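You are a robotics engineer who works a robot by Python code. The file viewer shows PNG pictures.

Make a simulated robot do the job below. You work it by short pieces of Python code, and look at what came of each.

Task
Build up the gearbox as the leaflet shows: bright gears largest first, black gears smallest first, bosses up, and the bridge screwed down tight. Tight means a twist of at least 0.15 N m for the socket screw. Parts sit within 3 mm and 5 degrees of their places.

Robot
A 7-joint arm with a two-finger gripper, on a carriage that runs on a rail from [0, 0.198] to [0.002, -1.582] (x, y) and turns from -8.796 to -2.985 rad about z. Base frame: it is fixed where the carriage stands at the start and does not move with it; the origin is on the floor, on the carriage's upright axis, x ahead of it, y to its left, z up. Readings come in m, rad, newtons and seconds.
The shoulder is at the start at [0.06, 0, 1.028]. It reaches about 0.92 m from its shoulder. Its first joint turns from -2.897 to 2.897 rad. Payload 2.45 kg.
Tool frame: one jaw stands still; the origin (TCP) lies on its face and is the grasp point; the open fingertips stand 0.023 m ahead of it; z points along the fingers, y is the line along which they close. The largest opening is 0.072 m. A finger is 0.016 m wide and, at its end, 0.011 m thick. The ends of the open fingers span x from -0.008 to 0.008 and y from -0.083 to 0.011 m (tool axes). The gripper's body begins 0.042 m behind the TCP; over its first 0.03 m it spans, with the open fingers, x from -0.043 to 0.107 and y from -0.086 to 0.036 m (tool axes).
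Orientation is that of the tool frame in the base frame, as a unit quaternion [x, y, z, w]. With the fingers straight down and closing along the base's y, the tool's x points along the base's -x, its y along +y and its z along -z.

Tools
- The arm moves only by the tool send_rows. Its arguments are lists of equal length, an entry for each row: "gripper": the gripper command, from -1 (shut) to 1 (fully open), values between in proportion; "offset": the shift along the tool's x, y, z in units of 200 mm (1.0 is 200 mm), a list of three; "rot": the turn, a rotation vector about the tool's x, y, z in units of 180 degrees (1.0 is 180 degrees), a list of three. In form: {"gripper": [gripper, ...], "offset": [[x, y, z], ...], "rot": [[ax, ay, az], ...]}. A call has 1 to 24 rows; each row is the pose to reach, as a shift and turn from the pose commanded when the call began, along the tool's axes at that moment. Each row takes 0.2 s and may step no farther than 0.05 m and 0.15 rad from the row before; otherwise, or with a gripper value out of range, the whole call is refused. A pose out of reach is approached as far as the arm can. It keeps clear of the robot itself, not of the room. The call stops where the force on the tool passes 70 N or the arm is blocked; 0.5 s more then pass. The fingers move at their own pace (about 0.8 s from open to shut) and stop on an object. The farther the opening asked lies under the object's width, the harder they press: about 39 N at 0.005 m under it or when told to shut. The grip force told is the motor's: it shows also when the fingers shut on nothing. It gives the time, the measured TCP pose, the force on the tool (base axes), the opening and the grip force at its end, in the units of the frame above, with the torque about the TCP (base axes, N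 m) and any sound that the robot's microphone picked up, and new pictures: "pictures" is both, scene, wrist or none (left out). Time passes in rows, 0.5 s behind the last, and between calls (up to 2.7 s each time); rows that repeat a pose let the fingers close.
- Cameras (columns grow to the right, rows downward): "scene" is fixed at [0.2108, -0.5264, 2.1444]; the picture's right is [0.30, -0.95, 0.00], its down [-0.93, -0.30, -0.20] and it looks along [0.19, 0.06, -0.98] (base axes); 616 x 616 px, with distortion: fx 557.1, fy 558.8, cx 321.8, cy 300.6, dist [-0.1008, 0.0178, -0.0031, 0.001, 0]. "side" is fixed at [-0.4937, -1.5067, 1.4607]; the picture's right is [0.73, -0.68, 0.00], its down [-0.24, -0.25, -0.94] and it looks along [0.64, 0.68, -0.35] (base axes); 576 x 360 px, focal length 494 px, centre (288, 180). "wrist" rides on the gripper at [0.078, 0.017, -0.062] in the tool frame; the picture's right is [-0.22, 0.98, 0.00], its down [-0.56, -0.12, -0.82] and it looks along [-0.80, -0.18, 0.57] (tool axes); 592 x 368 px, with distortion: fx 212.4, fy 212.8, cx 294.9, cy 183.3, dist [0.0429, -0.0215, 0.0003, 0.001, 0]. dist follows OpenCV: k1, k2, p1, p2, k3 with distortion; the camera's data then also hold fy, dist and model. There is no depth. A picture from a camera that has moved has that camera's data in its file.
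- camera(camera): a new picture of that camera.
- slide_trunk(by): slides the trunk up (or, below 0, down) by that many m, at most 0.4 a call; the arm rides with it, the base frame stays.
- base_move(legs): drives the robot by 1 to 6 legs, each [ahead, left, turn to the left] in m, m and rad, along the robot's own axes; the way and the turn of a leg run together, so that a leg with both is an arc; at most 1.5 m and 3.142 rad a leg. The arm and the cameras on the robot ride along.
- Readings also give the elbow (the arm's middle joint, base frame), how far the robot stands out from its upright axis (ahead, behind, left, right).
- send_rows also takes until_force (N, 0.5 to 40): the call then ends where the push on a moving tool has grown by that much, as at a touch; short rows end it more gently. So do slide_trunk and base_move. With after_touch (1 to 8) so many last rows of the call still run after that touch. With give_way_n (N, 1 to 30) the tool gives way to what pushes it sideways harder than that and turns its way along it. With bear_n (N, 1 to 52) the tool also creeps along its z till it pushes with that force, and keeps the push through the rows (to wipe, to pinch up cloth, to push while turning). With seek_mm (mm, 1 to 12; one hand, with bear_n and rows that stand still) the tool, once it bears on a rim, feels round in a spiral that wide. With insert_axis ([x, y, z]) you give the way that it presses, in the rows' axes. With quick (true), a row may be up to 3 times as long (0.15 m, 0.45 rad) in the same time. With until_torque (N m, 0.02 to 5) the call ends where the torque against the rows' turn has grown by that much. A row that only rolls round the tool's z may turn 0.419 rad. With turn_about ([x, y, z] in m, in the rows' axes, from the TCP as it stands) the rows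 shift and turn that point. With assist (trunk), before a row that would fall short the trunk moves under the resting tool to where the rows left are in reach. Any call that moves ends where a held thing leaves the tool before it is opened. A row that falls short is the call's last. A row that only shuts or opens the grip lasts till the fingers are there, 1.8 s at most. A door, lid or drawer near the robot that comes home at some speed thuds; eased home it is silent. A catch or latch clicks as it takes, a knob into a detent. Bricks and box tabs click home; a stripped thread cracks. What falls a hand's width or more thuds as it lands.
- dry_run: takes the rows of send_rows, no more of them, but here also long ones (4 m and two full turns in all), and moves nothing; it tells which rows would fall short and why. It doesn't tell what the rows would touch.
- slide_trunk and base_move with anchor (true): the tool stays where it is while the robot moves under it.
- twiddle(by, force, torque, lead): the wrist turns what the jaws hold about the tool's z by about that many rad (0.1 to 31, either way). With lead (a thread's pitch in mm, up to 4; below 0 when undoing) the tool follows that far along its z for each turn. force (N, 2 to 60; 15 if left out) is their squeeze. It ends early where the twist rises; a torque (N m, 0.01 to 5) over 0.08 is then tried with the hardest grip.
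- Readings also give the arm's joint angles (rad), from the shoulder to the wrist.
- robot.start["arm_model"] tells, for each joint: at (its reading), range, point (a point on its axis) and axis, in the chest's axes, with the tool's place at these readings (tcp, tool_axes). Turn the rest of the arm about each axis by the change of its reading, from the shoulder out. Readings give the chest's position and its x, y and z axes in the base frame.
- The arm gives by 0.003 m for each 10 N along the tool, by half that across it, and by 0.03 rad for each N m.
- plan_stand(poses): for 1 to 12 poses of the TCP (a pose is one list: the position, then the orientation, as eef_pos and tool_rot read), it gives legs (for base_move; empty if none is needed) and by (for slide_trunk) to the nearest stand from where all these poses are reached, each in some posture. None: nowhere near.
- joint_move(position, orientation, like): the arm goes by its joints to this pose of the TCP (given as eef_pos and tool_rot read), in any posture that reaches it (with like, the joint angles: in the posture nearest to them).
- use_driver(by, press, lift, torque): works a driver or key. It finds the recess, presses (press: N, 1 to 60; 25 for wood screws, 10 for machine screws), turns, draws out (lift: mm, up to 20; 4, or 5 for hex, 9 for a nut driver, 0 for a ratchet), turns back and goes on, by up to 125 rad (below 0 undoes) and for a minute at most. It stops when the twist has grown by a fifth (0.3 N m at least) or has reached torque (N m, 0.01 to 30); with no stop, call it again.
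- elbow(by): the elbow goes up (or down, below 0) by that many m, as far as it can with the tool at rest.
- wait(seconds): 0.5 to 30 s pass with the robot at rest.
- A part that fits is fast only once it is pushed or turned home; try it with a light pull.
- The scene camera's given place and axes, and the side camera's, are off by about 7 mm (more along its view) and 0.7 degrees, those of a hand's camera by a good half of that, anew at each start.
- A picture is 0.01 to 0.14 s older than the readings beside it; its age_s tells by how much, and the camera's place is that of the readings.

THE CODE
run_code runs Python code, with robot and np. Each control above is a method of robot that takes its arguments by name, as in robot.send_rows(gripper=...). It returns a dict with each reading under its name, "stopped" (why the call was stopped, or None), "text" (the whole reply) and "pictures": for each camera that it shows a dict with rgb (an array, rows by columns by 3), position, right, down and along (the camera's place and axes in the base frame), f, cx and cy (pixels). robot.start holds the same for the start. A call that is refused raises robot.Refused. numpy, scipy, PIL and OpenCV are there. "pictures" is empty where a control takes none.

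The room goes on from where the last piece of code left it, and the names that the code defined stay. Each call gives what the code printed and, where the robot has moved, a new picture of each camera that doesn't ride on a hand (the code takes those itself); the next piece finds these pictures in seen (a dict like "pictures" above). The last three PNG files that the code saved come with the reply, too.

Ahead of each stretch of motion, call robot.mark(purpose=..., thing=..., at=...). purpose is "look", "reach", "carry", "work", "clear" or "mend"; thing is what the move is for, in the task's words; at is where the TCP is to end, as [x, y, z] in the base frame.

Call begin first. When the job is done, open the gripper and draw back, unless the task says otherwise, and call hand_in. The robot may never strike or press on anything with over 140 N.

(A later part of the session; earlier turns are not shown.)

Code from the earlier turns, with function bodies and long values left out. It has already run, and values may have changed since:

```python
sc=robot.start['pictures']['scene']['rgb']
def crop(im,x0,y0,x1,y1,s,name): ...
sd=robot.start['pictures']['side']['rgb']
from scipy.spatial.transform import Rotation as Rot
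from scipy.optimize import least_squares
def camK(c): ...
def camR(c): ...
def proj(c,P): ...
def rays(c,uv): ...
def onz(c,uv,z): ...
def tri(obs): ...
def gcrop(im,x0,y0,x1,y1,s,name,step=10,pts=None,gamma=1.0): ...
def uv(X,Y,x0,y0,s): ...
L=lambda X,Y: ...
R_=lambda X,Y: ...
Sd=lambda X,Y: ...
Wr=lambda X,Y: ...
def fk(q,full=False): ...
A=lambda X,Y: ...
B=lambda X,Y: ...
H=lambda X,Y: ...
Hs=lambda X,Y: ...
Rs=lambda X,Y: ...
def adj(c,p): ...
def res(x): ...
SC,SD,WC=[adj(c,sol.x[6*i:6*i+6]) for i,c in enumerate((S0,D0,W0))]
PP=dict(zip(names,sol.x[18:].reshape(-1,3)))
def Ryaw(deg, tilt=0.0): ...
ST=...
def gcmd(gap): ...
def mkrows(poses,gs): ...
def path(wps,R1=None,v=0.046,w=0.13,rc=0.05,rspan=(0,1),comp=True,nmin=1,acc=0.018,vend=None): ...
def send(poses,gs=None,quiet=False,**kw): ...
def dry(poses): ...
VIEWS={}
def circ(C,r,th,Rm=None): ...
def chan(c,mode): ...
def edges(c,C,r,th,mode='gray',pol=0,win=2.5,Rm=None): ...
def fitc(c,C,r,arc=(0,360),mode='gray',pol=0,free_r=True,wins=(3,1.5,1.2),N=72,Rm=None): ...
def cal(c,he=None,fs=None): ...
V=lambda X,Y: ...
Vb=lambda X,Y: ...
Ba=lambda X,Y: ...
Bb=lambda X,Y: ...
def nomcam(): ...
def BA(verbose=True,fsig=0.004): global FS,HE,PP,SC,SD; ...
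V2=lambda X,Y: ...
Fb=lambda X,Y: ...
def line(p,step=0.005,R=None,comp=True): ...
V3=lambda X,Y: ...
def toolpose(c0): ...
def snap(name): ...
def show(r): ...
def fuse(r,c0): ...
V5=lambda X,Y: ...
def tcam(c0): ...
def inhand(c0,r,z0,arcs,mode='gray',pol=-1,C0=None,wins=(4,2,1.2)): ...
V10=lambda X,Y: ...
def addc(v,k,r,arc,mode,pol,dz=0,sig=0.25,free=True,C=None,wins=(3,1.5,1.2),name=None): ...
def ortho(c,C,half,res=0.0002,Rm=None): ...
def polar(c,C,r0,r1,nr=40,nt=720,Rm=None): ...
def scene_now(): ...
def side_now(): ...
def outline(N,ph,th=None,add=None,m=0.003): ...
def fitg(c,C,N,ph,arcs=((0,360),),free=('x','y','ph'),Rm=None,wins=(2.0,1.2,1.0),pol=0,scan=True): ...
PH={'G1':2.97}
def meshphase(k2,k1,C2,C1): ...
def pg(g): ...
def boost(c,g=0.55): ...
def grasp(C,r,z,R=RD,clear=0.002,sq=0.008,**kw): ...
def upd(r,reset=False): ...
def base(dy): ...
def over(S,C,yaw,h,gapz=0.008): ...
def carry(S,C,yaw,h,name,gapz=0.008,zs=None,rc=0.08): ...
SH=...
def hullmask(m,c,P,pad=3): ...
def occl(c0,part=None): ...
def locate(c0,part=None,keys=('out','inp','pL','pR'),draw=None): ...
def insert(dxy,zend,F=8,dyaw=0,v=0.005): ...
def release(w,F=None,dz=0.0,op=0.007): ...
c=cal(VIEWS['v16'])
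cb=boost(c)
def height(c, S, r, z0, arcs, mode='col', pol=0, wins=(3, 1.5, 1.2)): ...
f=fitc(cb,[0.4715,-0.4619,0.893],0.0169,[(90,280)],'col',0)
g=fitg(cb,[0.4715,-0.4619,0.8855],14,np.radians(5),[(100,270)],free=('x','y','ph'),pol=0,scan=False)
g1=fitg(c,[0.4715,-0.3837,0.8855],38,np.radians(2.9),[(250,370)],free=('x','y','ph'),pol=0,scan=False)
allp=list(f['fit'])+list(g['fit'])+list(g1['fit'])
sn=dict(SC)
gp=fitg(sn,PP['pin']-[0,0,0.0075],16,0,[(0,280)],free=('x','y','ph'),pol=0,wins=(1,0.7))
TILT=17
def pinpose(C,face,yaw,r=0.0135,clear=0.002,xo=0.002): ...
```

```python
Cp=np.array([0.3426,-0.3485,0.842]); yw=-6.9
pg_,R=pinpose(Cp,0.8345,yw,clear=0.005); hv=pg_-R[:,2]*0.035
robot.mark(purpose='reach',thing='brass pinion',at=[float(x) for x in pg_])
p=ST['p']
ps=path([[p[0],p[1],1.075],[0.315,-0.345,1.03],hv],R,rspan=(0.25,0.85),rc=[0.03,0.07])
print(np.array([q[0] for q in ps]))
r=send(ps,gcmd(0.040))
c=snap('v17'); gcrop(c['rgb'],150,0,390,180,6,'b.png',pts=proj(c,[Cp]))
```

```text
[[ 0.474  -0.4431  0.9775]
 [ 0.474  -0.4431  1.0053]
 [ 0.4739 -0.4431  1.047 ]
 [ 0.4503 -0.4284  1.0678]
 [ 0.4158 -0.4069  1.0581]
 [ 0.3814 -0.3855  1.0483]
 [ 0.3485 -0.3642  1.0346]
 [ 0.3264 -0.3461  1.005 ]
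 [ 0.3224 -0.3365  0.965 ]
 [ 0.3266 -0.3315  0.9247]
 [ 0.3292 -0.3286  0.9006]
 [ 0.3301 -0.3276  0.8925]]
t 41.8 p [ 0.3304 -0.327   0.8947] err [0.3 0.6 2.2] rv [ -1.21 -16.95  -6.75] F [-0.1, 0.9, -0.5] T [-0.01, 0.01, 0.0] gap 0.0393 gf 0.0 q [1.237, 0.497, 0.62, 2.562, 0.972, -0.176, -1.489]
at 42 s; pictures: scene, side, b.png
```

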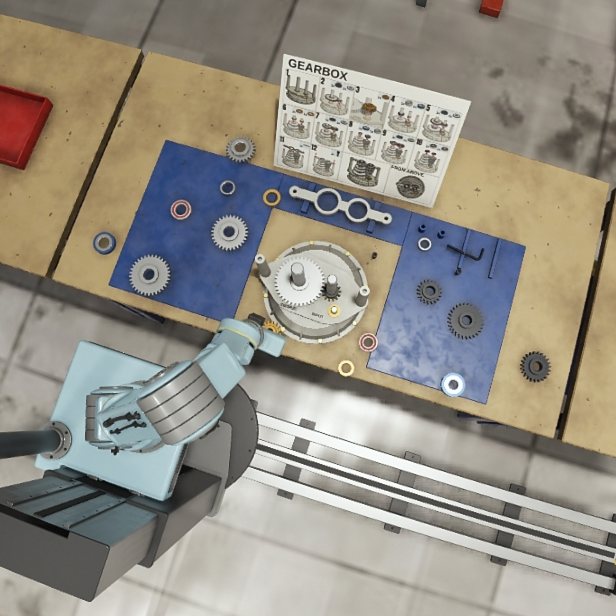

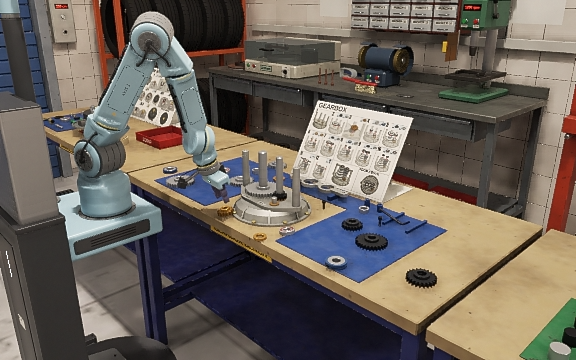

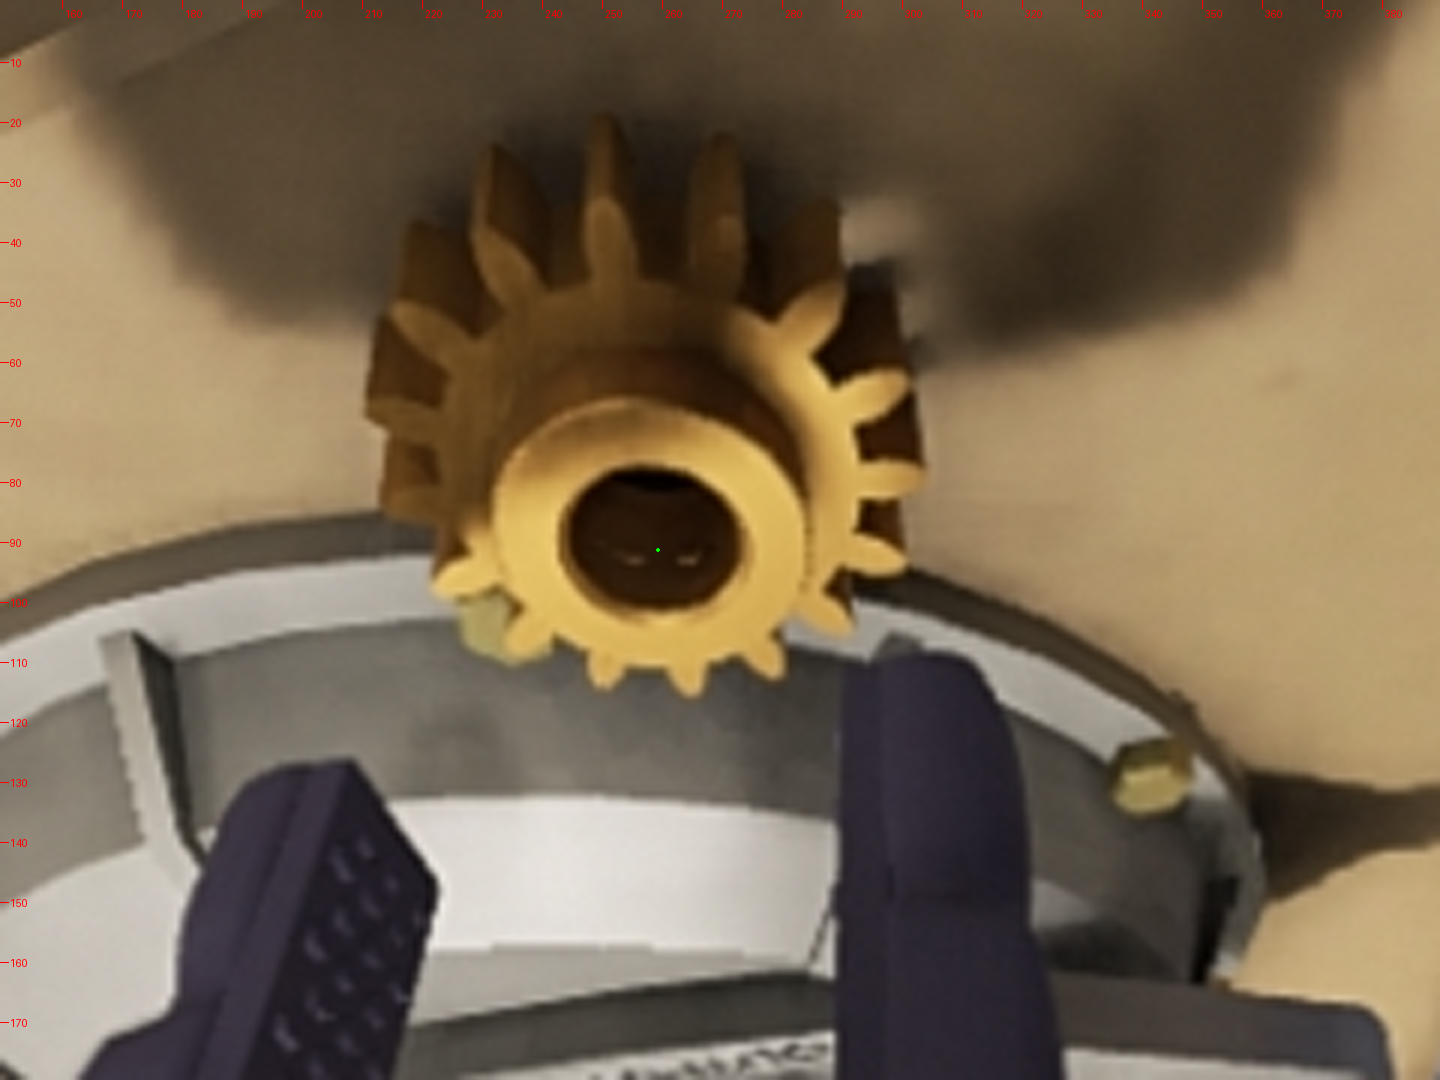

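```python
c=cal(VIEWS['v17']); cb=boost(c,0.7)
g=fitg(cb,[0.3426,-0.3485,0.8345],16,np.radians(4.4),[(0,360)],free=('x','y','z','ph'),pol=-1,wins=(3,2,1.2,1)); pg(g)
f=fitc(cb,g['C']+[0,0,0.0075],0.014,[(90,270)],'gray',-1); print(f['C'],f['r'],f['rms'])
f2=fitc(cb,g['C']+[0,0,0.0075],0.0085,[(90,270)],'gray',1); print(f2['C'],f2['r'],f2['rms'])
gcrop(cb['rgb'],195,5,325,125,9,'b.png',pts=list(f['fit'])+list(g['fit'])+list(f2['fit']))
print(ST['last']['text'])
```

```text
{'C': array([ 0.3426, -0.3477,  0.8333]), 'ph': np.float64(5.941388904375831), 'prm': {'x': -0.03, 'y': 0.8, 'z': -1.15, 'ph': 0.65}, 'rms': 0.23, 'n': 56, 'scan': (np.float64(1.46), np.float64(-1.19))}
[ 0.3414 -0.3485  0.8408] 0.014578272506708498 0.08317501798501255
[ 0.3419 -0.3485  0.8408] 0.008254593251709545 0.20048223193778786
time_s: 41.8
eef_pos: [0.3305, -0.3265, 0.8933]
tool_rot: [0.059, 0.988, -0.012, 0.146]
contact_force: [-0.1, 0.9, -0.5]
torque: [-0.01, 0.01, 0.0]
finger_gap: 0.0393
grip_force: 0.0
joint angles: [1.237, 0.497, 0.62, 2.562, 0.972, -0.176, -1.489]
elbow: [0.1541, -0.3325, 1.3699]
joints allow a turn about the tool's z of: [4.712, -3.84]
trunk travel left (down, up): [-0.511, 0.079]
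robot x, y, heading: [-0.0026, -0.1264, 0.002]
stands out: [0.36, 0.228, 0.537, 1.663]
chest position: [0.0, -0.1293, 1.0285]
chest axes: [[1.0, 0.0014, 0.0001], [-0.0014, 1.0, 0.0], [-0.0001, 0.0, 1.0]]
at 42 s; pictures: b.png
```

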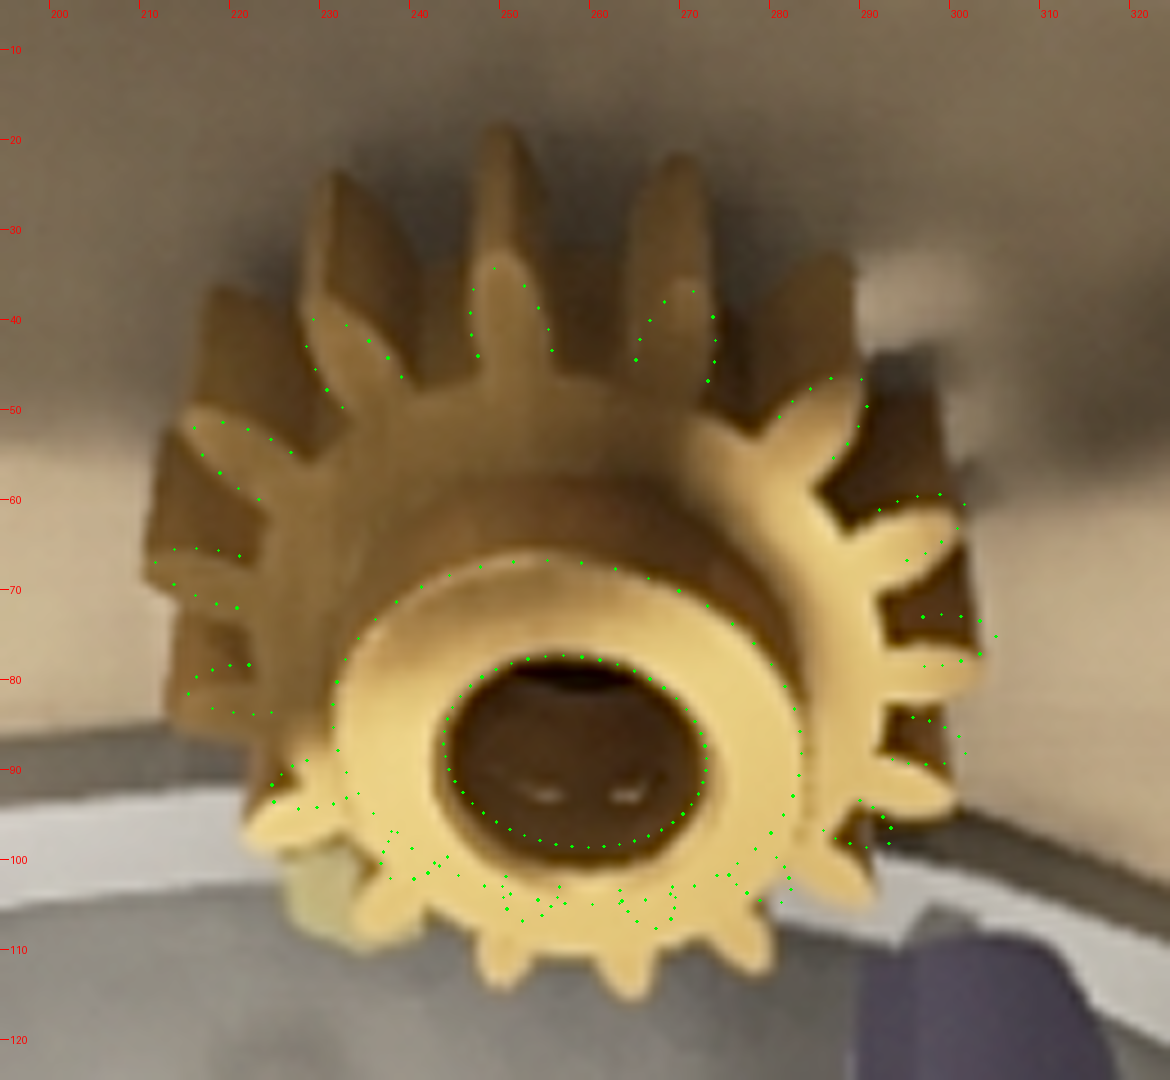

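```python
U=lambda X,Y:uv(X,Y,195,5,9)
tips=[U(506,251),U(697,277),U(858,381),U(955,512),U(985,672),U(958,799),U(874,897),U(768,972),U(637,999),U(495,990),U(358,935),U(243,836),U(163,714),U(143,574),U(184,413),U(308,290)]
def gp_(x):
    Rm=Rot.from_rotvec([x[4],x[5],0]).as_matrix(); th=x[3]+np.pi-np.arange(16)*2*np.pi/16
    return circ(x[:3],0.0264,th,Rm),Rm
s=least_squares(lambda x:(proj(c,gp_(x)[0])-tips).ravel(),[0.3426,-0.3485,0.8345,0.1,0,0],x_scale=[.001]*3+[.03]*3)
print(s.x,np.degrees(s.x[3:]),np.abs(s.fun).mean()); Rm=gp_(s.x)[1]
g=fitg(cb,s.x[:3],16,s.x[3],[(0,360)],free=('x','y','z','ph','rx','ry'),pol=-1,wins=(1.5,1.2,1),Rm=Rm,scan=False); pg(g)
Rp=Rm@Rot.from_rotvec([g['prm']['rx']/24,g['prm']['ry']/24,0]).as_matrix(); print('normal',Rp[:,2],np.degrees(np.arccos(Rp[2,2])))
f=fitc(cb,g['C']+Rp[:,2]*0.0075,0.0145,[(90,270)],'gray',-1,Rm=Rp); print(f['C']-Rp[:,2]*0.0075,f['r'],f['rms'])
B_=circ(g['C']-Rp[:,2]*0.013,0.0264,np.linspace(0,6.28,50),Rp); print('lowest/highest bottom edge',B_[B_[:,2].argmin()],B_[B_[:,2].argmax()])
gcrop(cb['rgb'],195,5,325,125,9,'b.png',pts=list(f['fit'])+list(g['fit']))
gcrop(sd,205,195,250,230,20,'a.png')
```

```text
[ 0.3417 -0.3482  0.8361 -0.3294 -0.074  -0.1341] [-18.8722  -4.2426  -7.6833] 0.4201219972951147
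{'C': array([ 0.342 , -0.3485,  0.8359]), 'ph': np.float64(3.6331545863040446), 'prm': {'x': 0.22, 'y': -0.24, 'z': -0.3, 'ph': 0.0, 'rx': 0.13, 'ry': -0.12}, 'rms': 0.14, 'n': 132, 'scan': None}
normal [-0.1386  0.0683  0.988 ] 8.886961798109605
[ 0.3413 -0.3485  0.8358] 0.014307592821918411 0.16047614587291373
lowest/highest bottom edge [ 0.3203 -0.338   0.8189] [ 0.3665 -0.3622  0.8271]
at 42 s; pictures: b.png, a.png
```

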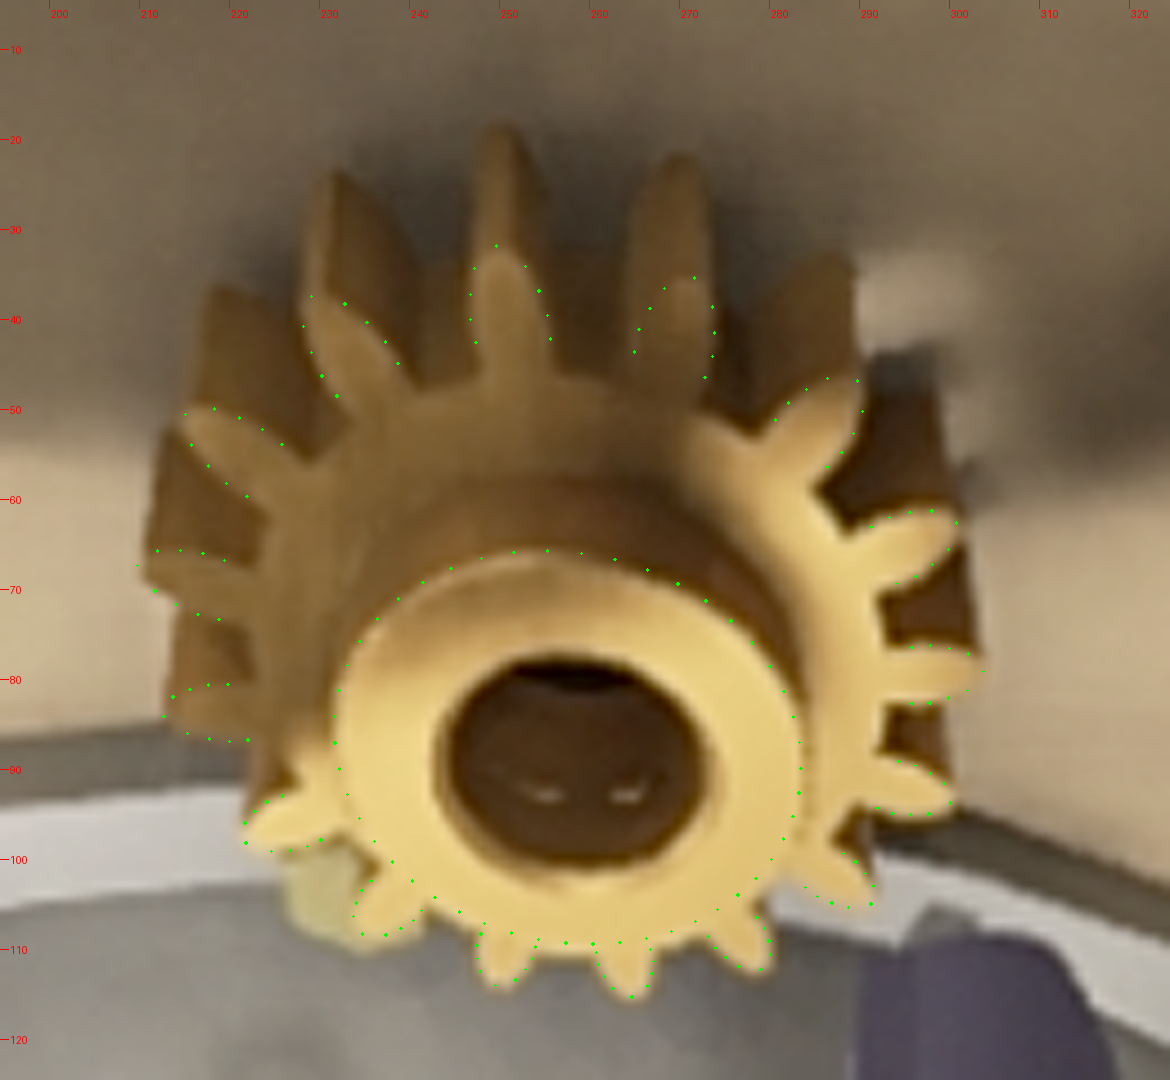

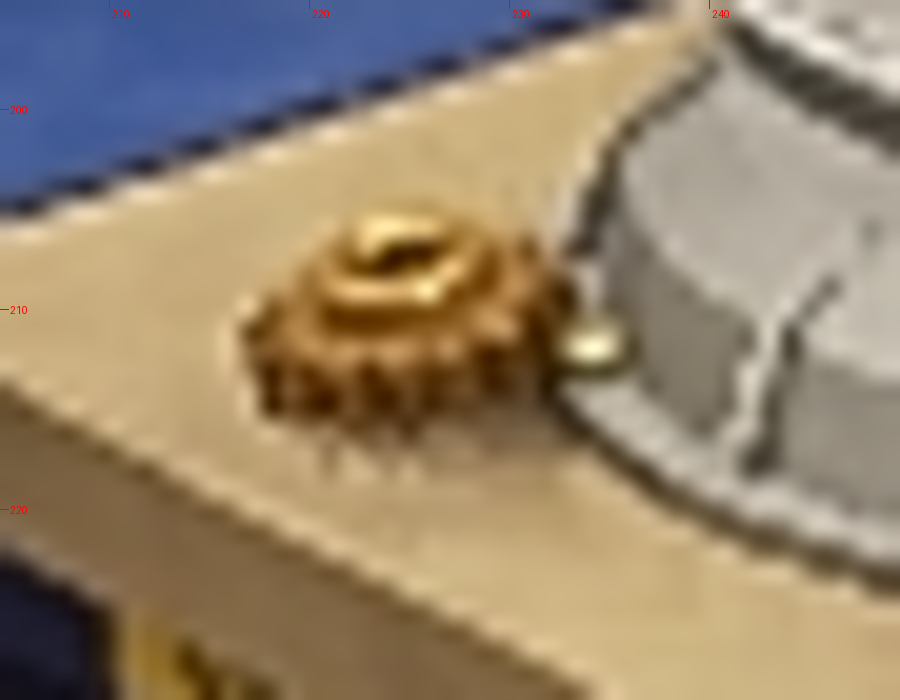

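```python
Cf=np.array([0.3418,-0.3485,0.8359]); TILT=15
def pinpose2(Cf,Rp,yaw,r=0.0144,clear=0.002,xo=0.001):
    R=Rp@Ryaw(yaw,TILT); tip=Cf+Rp[:,2]*(0.0005+(0.008-xo)*np.sin(np.radians(TILT)))
    return tip-R@np.array([xo,-(r+clear),0.023]),R
for yw in (14.9,37.4):
    pg_,R=pinpose2(Cf,Rp,yw); w=pg_-R[:,2]*0.1816; print(yw,pg_,'wrist dist',np.linalg.norm(w-[0.06,-0.1293,1.0285]))
    ps=path([pg_+Rp[:,2]*0.016,pg_],R,rspan=(0,0.6),rc=0.006,acc=0.004,v=0.01,vend=0.004); dry(ps)
print(np.array([q[0] for q in ps]))
dry(ps+[(np.array([0.34,-0.35,0.90]),R),(np.array([0.37,-0.42,0.94]),Ryaw(15,18)),(np.array([0.42,-0.467,0.935]),Ryaw(0,15)),(np.array([0.425,-0.467,0.911]),Ryaw(0,15))])
```

```text
14.9 [ 0.3295 -0.3323  0.8581] wrist dist 0.28532033419279496
8 rows; would fall short: row 2, 3, 4, 5, 6, 7, 8 (row 2: joint 4 at its end (1 is at the shoulder); short by 0.005 m and 0.087 rad; the last pose is in reach with the trunk moved by -0.1 m; with assist the robot looks for a place from which the rows are in reach)
37.4 [ 0.3246 -0.3369  0.8578] wrist dist 0.3026662293491108
13 rows; every row is in reach
[[ 0.3298 -0.328   0.8916]
 [ 0.3289 -0.3289  0.8894]
 [ 0.3277 -0.3302  0.8862]
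 [ 0.3265 -0.3316  0.8829]
 [ 0.3253 -0.3329  0.8797]
 [ 0.324  -0.3343  0.8764]
 [ 0.3231 -0.3355  0.8731]
 [ 0.3227 -0.3363  0.8695]
 [ 0.3229 -0.3368  0.8658]
 [ 0.3234 -0.337   0.8621]
 [ 0.3239 -0.3373  0.8585]
 [ 0.3242 -0.3374  0.8563]
 [ 0.3243 -0.3375  0.8555]]
17 rows; every row is in reach
at 42 s; pictures: scene, side
```

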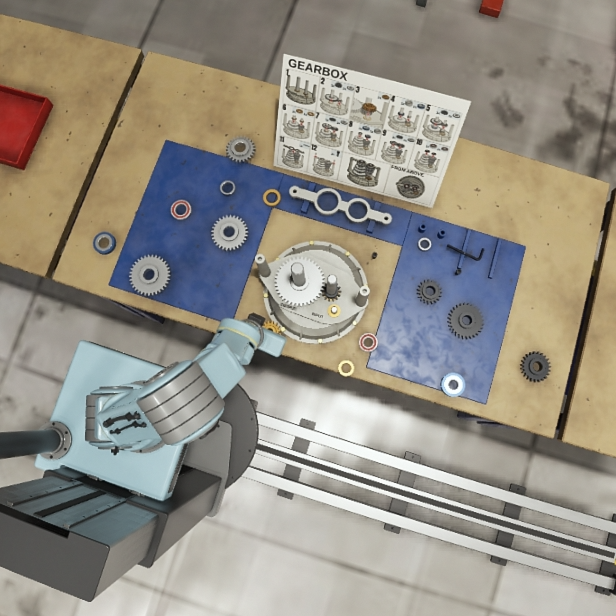

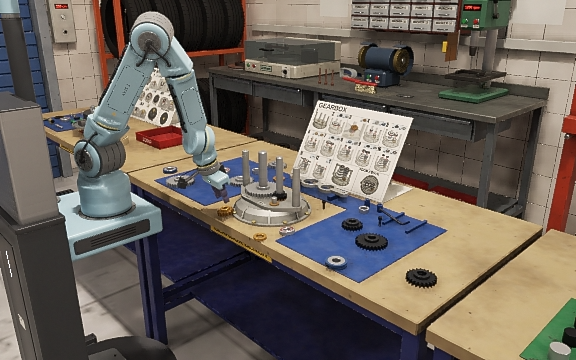

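```python
pg_,R=pinpose2(Cf,Rp,37.4,clear=0.0035)
ps=path([pg_+Rp[:,2]*0.016,pg_+Rp[:,2]*0.0015],R,rspan=(0,0.6),rc=0.006,acc=0.004,v=0.01,vend=0.004)
r=send(ps,until_force=5)
c=snap('v18'); cb=boost(c,0.7)
g=fitg(cb,Cf,16,np.radians(3.6),[(150,300)],free=('x','y','z','ph'),pol=-1,wins=(3,2,1.2,1),Rm=Rp,scan=False); pg(g)
f=fitc(cb,Cf+Rp[:,2]*0.0075,0.0144,[(150,290),(-20,80)],'col',0,Rm=Rp); print(f['C']-Rp[:,2]*0.0075,f['r'],f['rms'])
print('face in tool',ST['R'].T@(g['C']-ST['p']),ST['R'].T@Rp[:,2])
gcrop(cb['rgb'],170,30,350,190,7,'b.png',pts=list(f['fit'])+list(g['fit']))
```

```text
t 44.9 p [ 0.3214 -0.3364  0.8575] err [-1.9 -0.2  0.6] rv [ -1.56 -20.85  38.  ] F [0.5, 0.3, 0.6] T [-0.02, 0.01, 0.03] gap 0.0393 gf 0.1 q [1.363, 0.668, 0.63, 2.538, 0.424, -0.157, -1.887]
{'C': array([ 0.3417, -0.3479,  0.8355]), 'ph': np.float64(3.46732491632876), 'prm': {'x': -0.19, 'y': 0.65, 'z': -0.3, 'ph': -0.06}, 'rms': 0.13, 'n': 44, 'scan': None}
[ 0.3419 -0.3476  0.8358] 0.014366238733551554 0.06629123726419797
face in tool [-0.0007 -0.0181  0.0264] [-0.2584 -0.0014 -0.966 ]
at 45 s; pictures: scene, side, b.png
```

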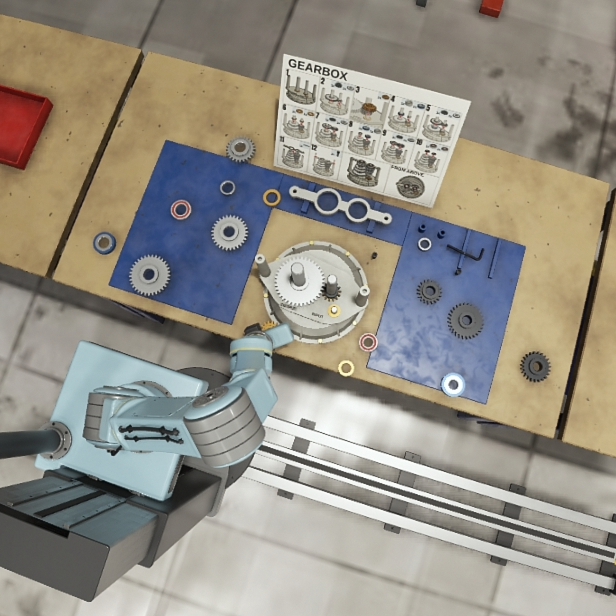

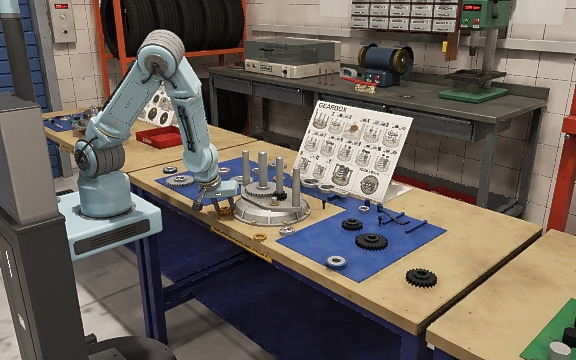

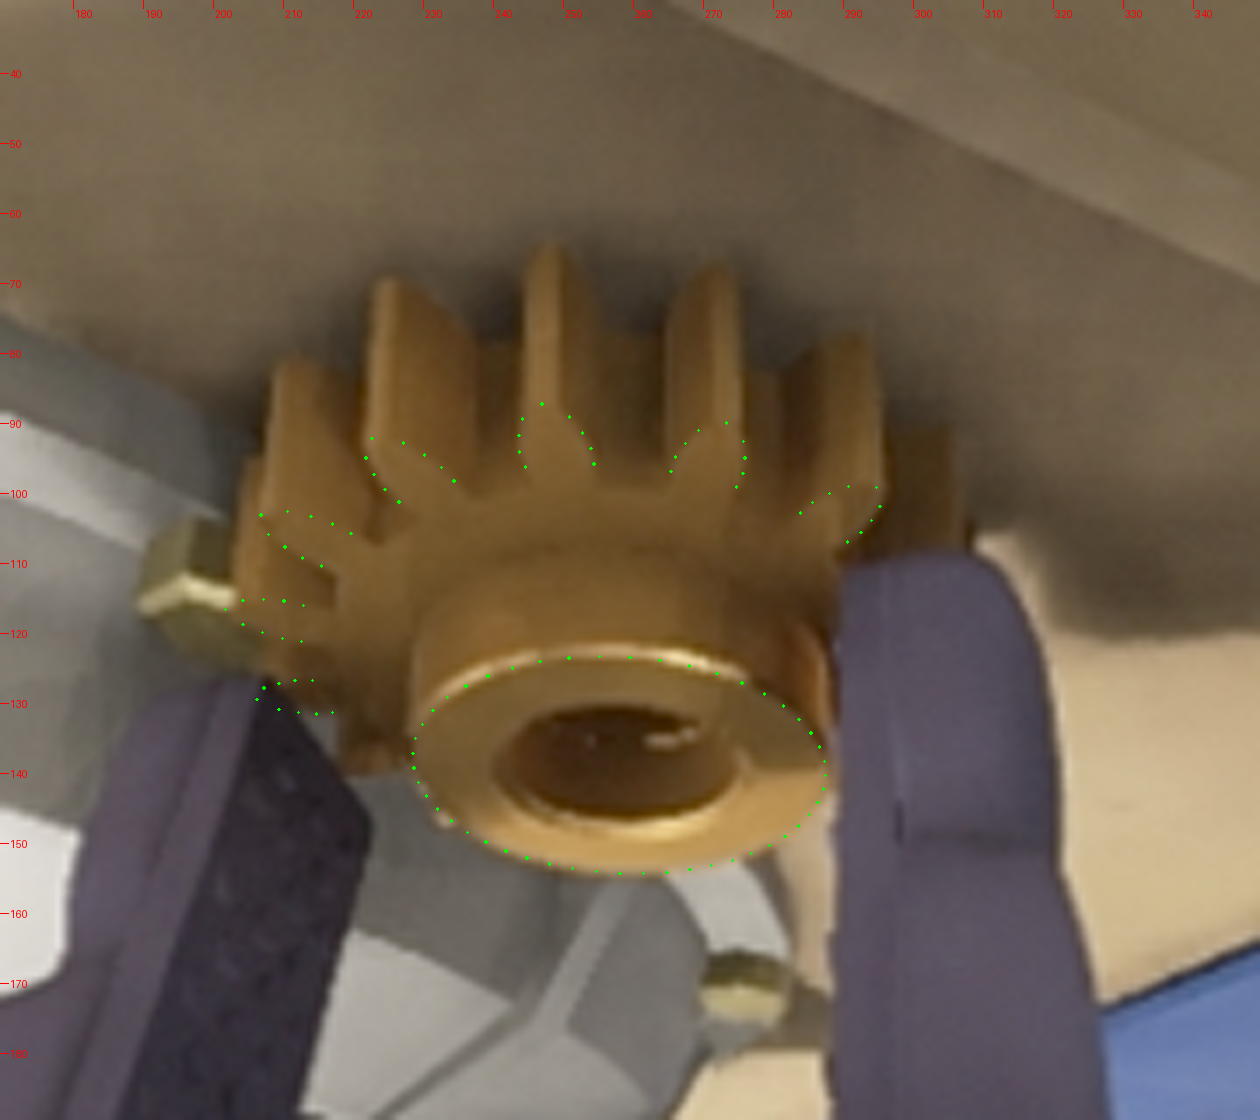

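```python
p=ST['cp']+ST['R']@np.array([-0.0022,-0.0032,0.0012]); R=ST['cR']
r=send([(p,R),(p,R),(p,R)],[ST['g'],gcmd(0.034),gcmd(0.021)])
c=snap('v19')
Rin=Ryaw(0,15).T    # pinion frame in tool when level at yaw 0
def pin_in(v,C0,Rin,ph0):
    t=boost(tcam(VIEWS[v]),0.7)
    g=fitg(t,C0,16,np.radians(ph0),[(110,255)],free=('x','y','z','ph'),pol=0,wins=(3,2,1.2,1),Rm=Rin,scan=False); pg(g)
    Cb,f=None,None
    f=fitc(t,g['C']+Rin[:,2]*0.0075,0.0144,[(110,250),(-50,50)],'col',0,Rm=Rin); print(f['C']-Rin[:,2]*0.0075,f['r'],f['rms'])
    gcrop(t['rgb'],170,30,350,190,7,'b.png',pts=list(f['fit'])+list(g['fit'])); return g,f
g,f=pin_in('v19',np.array([0.0015,-0.0145,0.0252]),Rin,11.2)
```

```text
t 46.1 p [ 0.3254 -0.3377  0.8578] err [-1.7 -0.4  0.9] rv [ -1.51 -20.92  37.91] F [0.41, -0.13, 3.61] T [0.03, 0.03, 0.03] gap 0.029 gf 38.4 q [1.356, 0.667, 0.627, 2.527, 0.422, -0.141, -1.887]
{'C': array([-0.    , -0.0149,  0.0263]), 'ph': np.float64(-10.290563433263927), 'prm': {'x': 1.78, 'y': -0.4, 'z': -0.71, 'ph': 0.42}, 'rms': 0.1, 'n': 50, 'scan': None}
[-0.0007 -0.0152  0.0265] 0.014534034140248567 0.07189900085097387
at 46 s; pictures: scene, side, b.png
```

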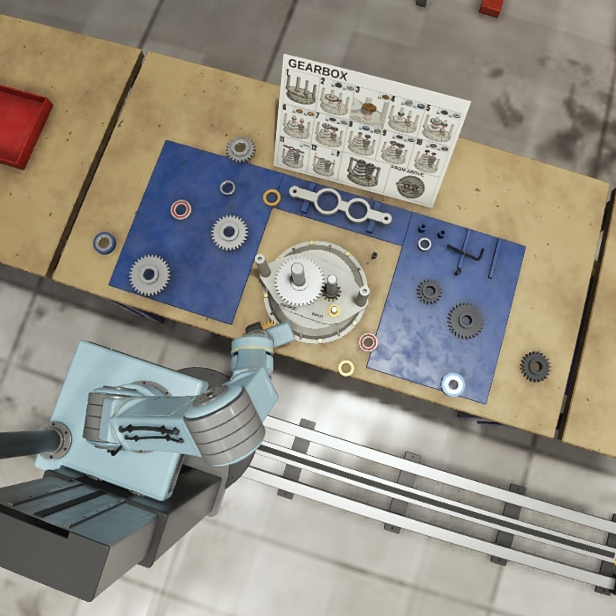

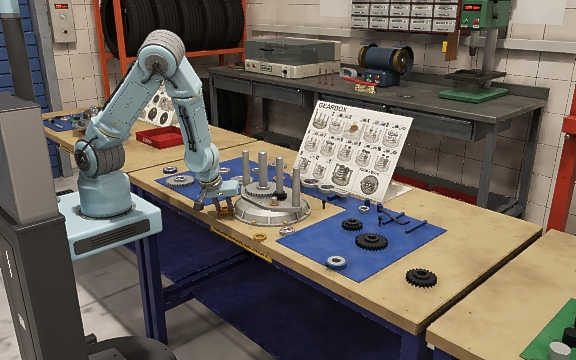

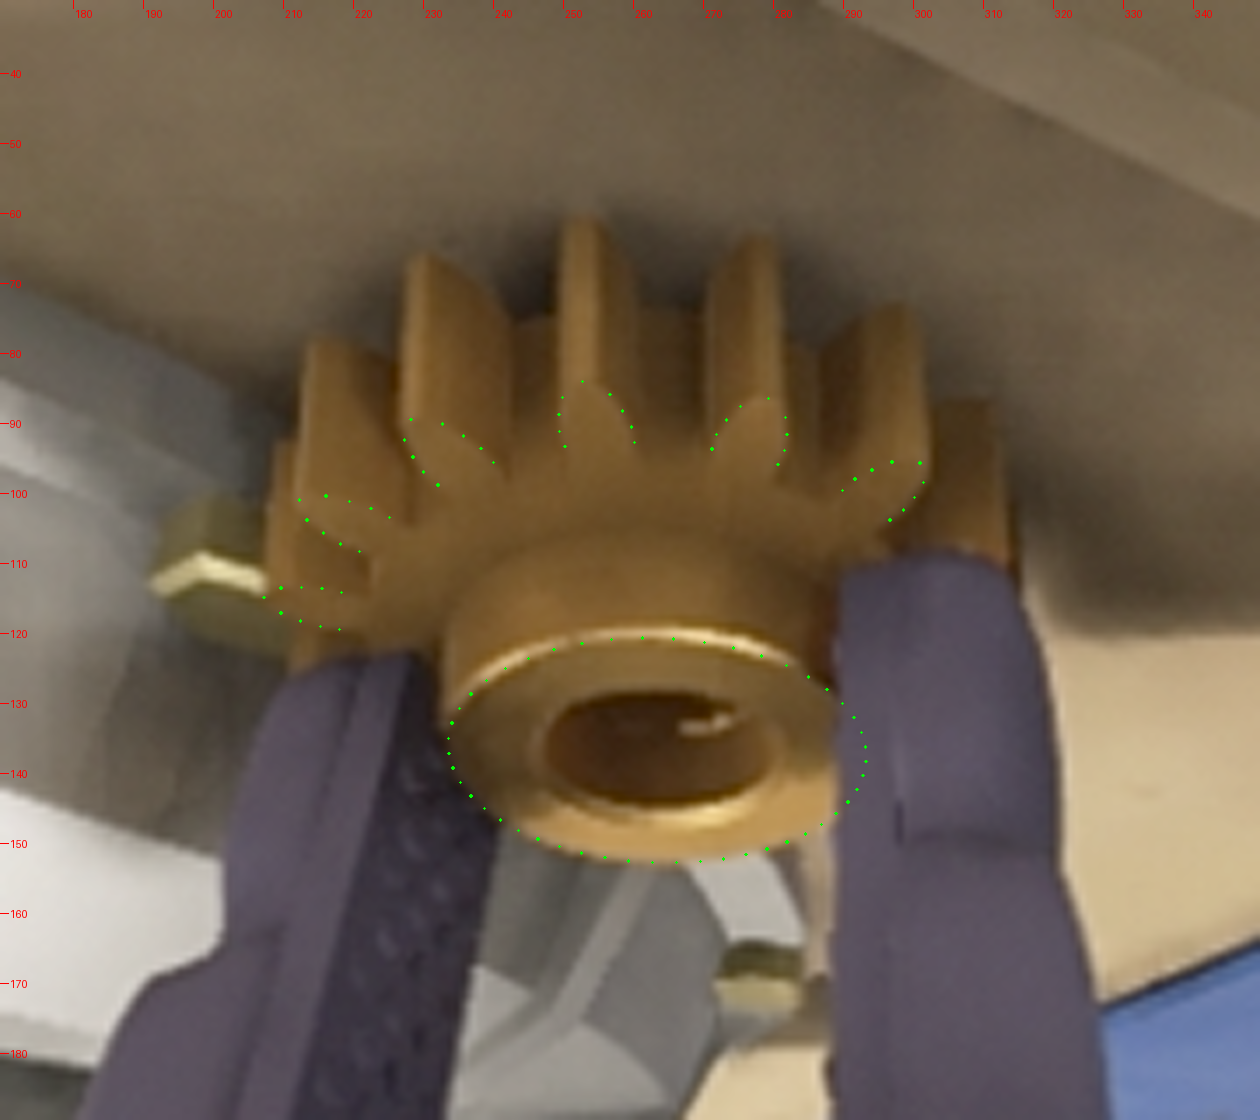

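```python
IH=np.array([-0.0003,-0.0150,0.0264]); Rt=Ryaw(-1,15)
t=SH['stub']+[0,0,0.006+0.0135]-Rt@IH; print(t)
robot.mark(purpose='carry',thing='brass pinion',at=[float(t[0]),float(t[1]),0.911])
p=ST['p']
ps=path([p+[-0.004,-0.004,0.085],[0.365,-0.455,0.948],[t[0],t[1],0.945],t],Rt,rc=[0.05,0.04,0.008],acc=0.008,vend=0.005,v=0.03,rspan=(0.1,0.72)); dry(ps)
r=send(ps)
c=snap('v20'); g,f=pin_in('v20',IH,Rin,12.2)
gcrop(c['rgb'],100,0,450,250,4.4,'a.png',pts=list(proj(c,circ(SH['stub'],0.0061,np.linspace(0,6.28,30))))+list(proj(c,circ(PP['ws'],0.0148,np.linspace(0,6.28,30)))))
```

```text
[ 0.4242 -0.4661  0.9359]
14 rows; every row is in reach
t 49.2 p [ 0.4267 -0.4654  0.9358] err [0.8 0.3 0.7] rv [ -0.06 -14.96  -0.97] F [-0.3, 0.4, -1.5] T [0.04, -0.02, -0.02] gap 0.0282 gf 37.5 q [0.789, 0.553, -0.031, 1.972, 0.316, 0.552, -1.33]
{'C': array([-0.    , -0.015 ,  0.0265]), 'ph': np.float64(-10.43756884280058), 'prm': {'x': -0.23, 'y': 0.05, 'z': -0.18, 'ph': -0.06}, 'rms': 0.12, 'n': 48, 'scan': None}
[-0.0002 -0.0151  0.0266] 0.014941102073473638 0.1603965796358202
at 49 s; pictures: scene, side, b.png, a.png
```

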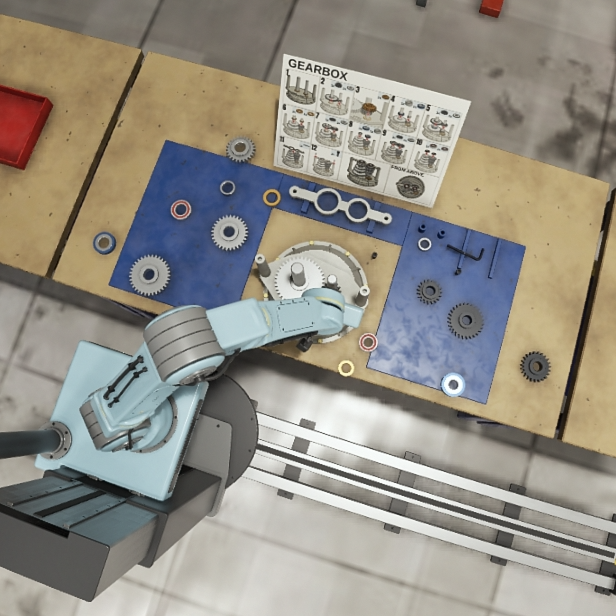

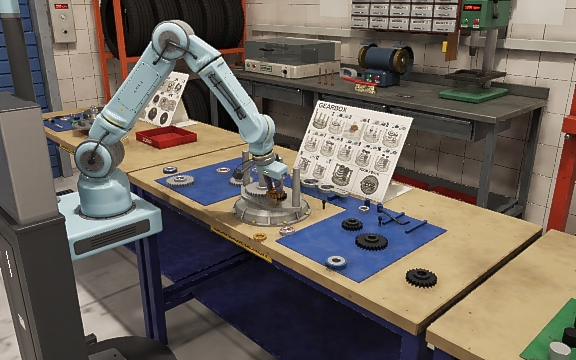

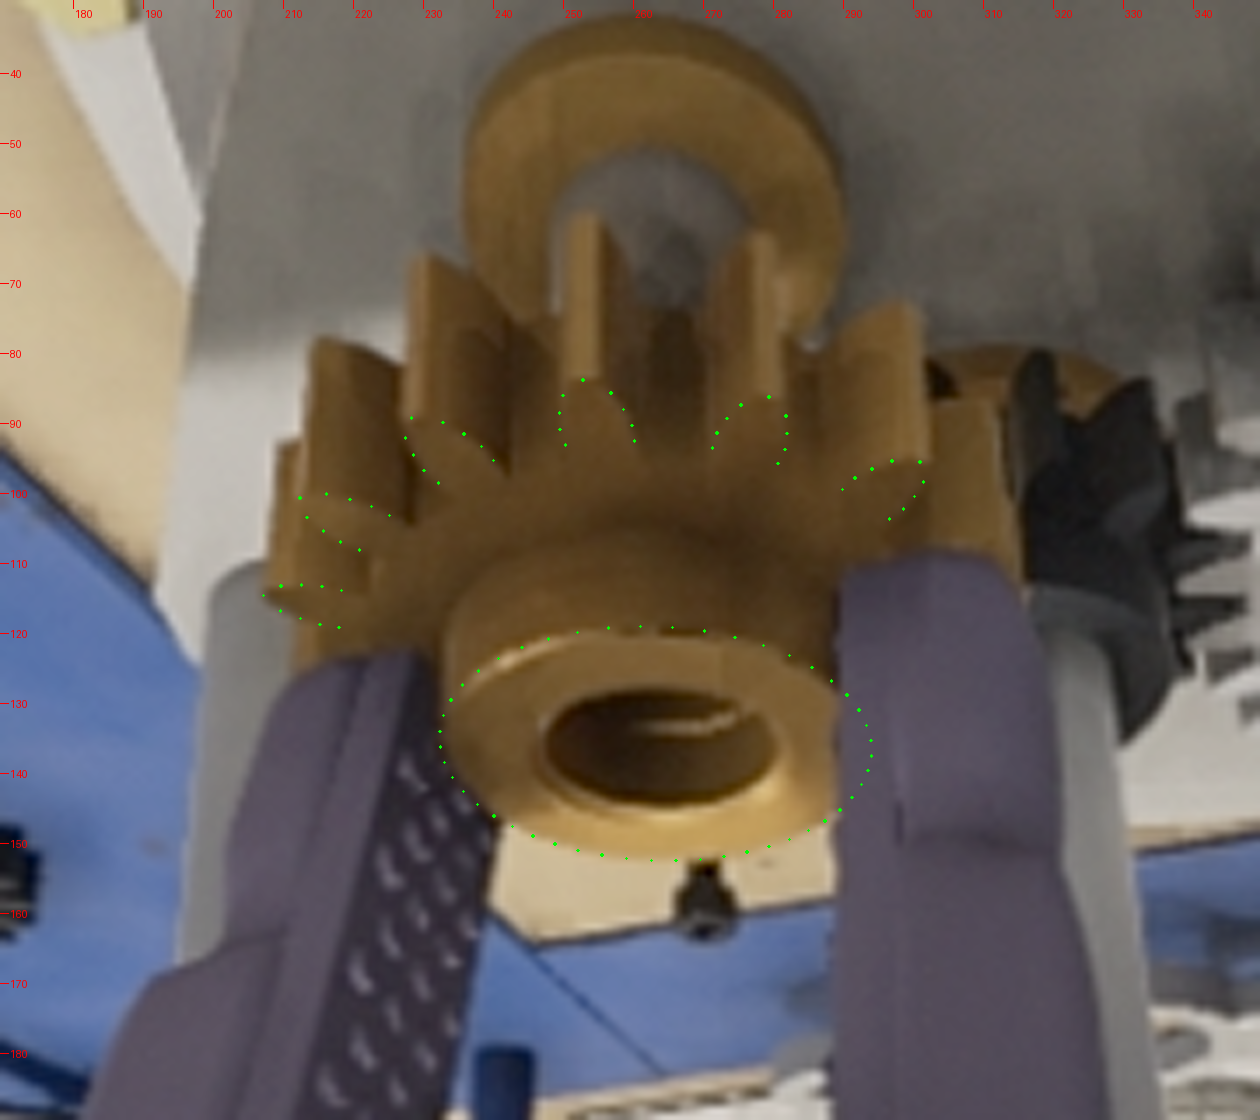

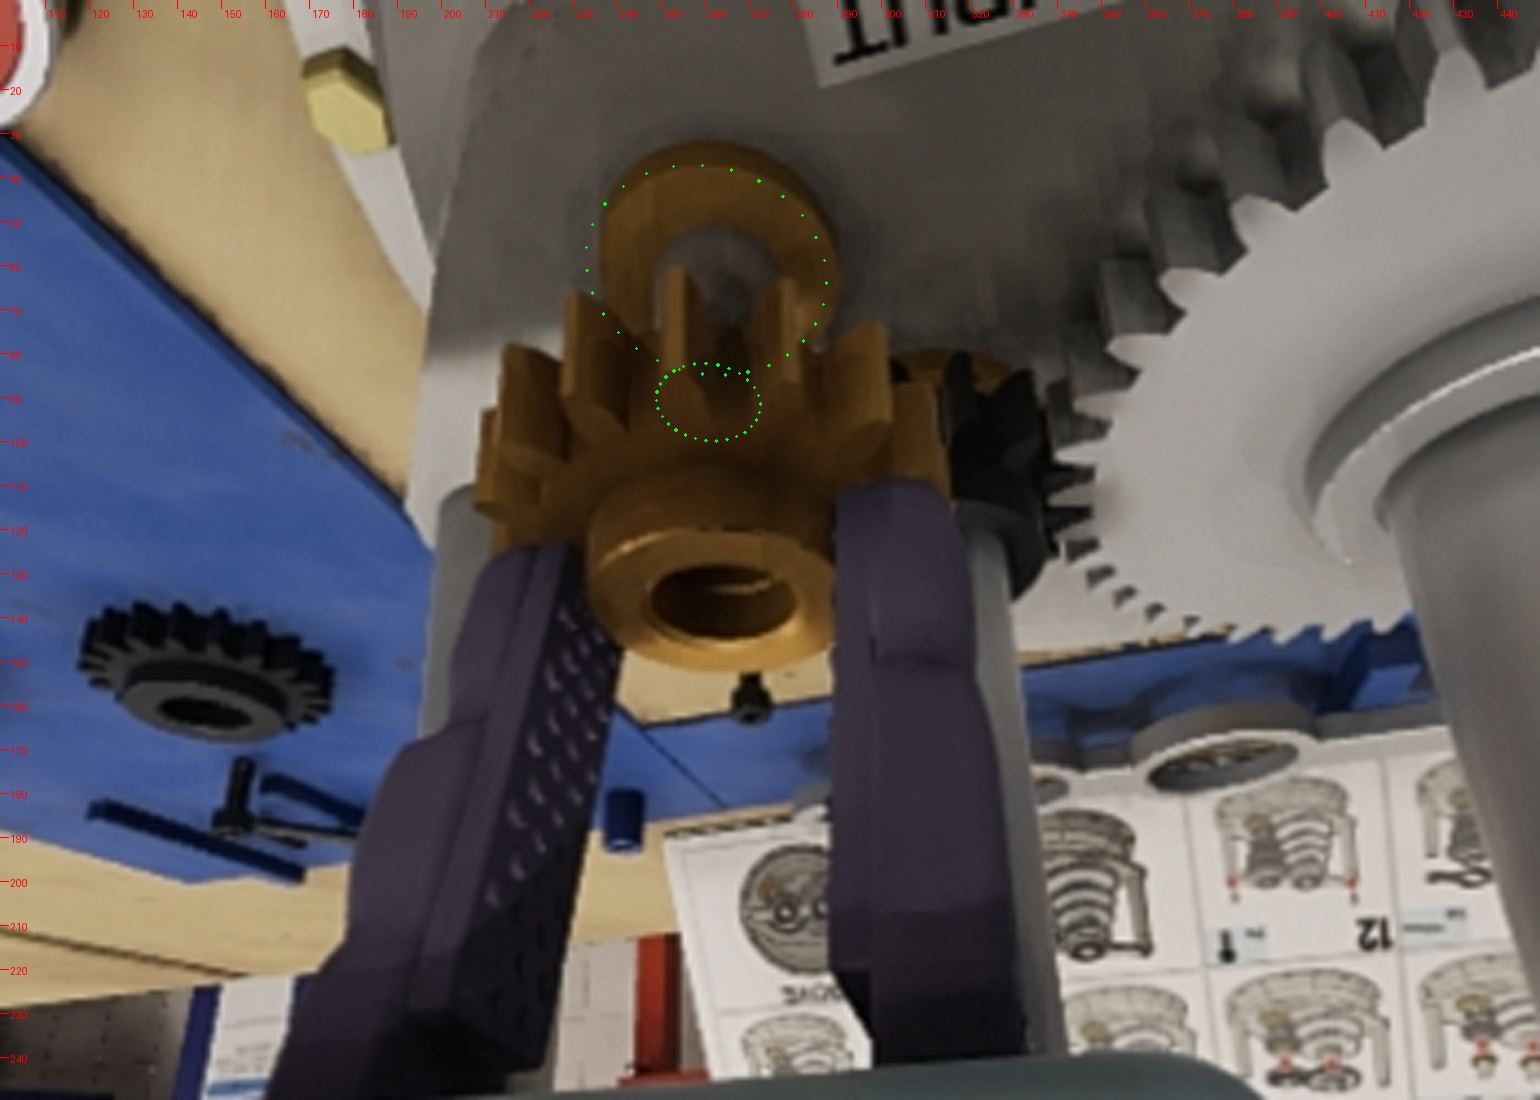

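```python
cb=boost(c,0.6)
fw=fitc(cb,PP['ws']+[0,0.0012,0],0.0148,[(95,275)],'col',0,wins=(2,1.2)); print(fw['C'],fw['r'],fw['rms'])
fs=fitc(cb,fw['C'],0.0075,[(110,250)],'yel',1,wins=(2,1.2)); print(fs['C'],fs['r'],fs['rms'])
g1=fitg(cb,[0.4713,-0.3835,0.8855],38,np.radians(3.0),[(170,340)],free=('x','y','z','ph'),pol=-1,scan=False,wins=(3,2,1.2)); pg(g1)
print('raw',VIEWS['v20']['raw'])
part=ST['p']+ST['R']@g['C']; print('part',part)
gcrop(cb['rgb'],200,0,450,160,6,'a.png',pts=list(fw['fit'])+list(fs['fit'])+list(g1['fit']))
```

```text
[ 0.4317 -0.4797  0.872 ] 0.014951538963790405 0.0902115579728989
[ 0.4322 -0.4799  0.872 ] 0.008375278663167141 0.10234119151009397
{'C': array([ 0.4713, -0.3825,  0.885 ]), 'ph': np.float64(2.875314168074425), 'prm': {'x': -0.02, 'y': 1.01, 'z': -0.49, 'ph': -0.12}, 'rms': 0.15, 'n': 133, 'scan': None}
raw (array([ 0.4269, -0.466 ,  0.9355]), array([ 0.4269, -0.4638,  0.9357]), array([ 0.4264, -0.4664,  0.936 ]))
part [ 0.4334 -0.4804  0.9101]
at 49 s; pictures: a.png
```

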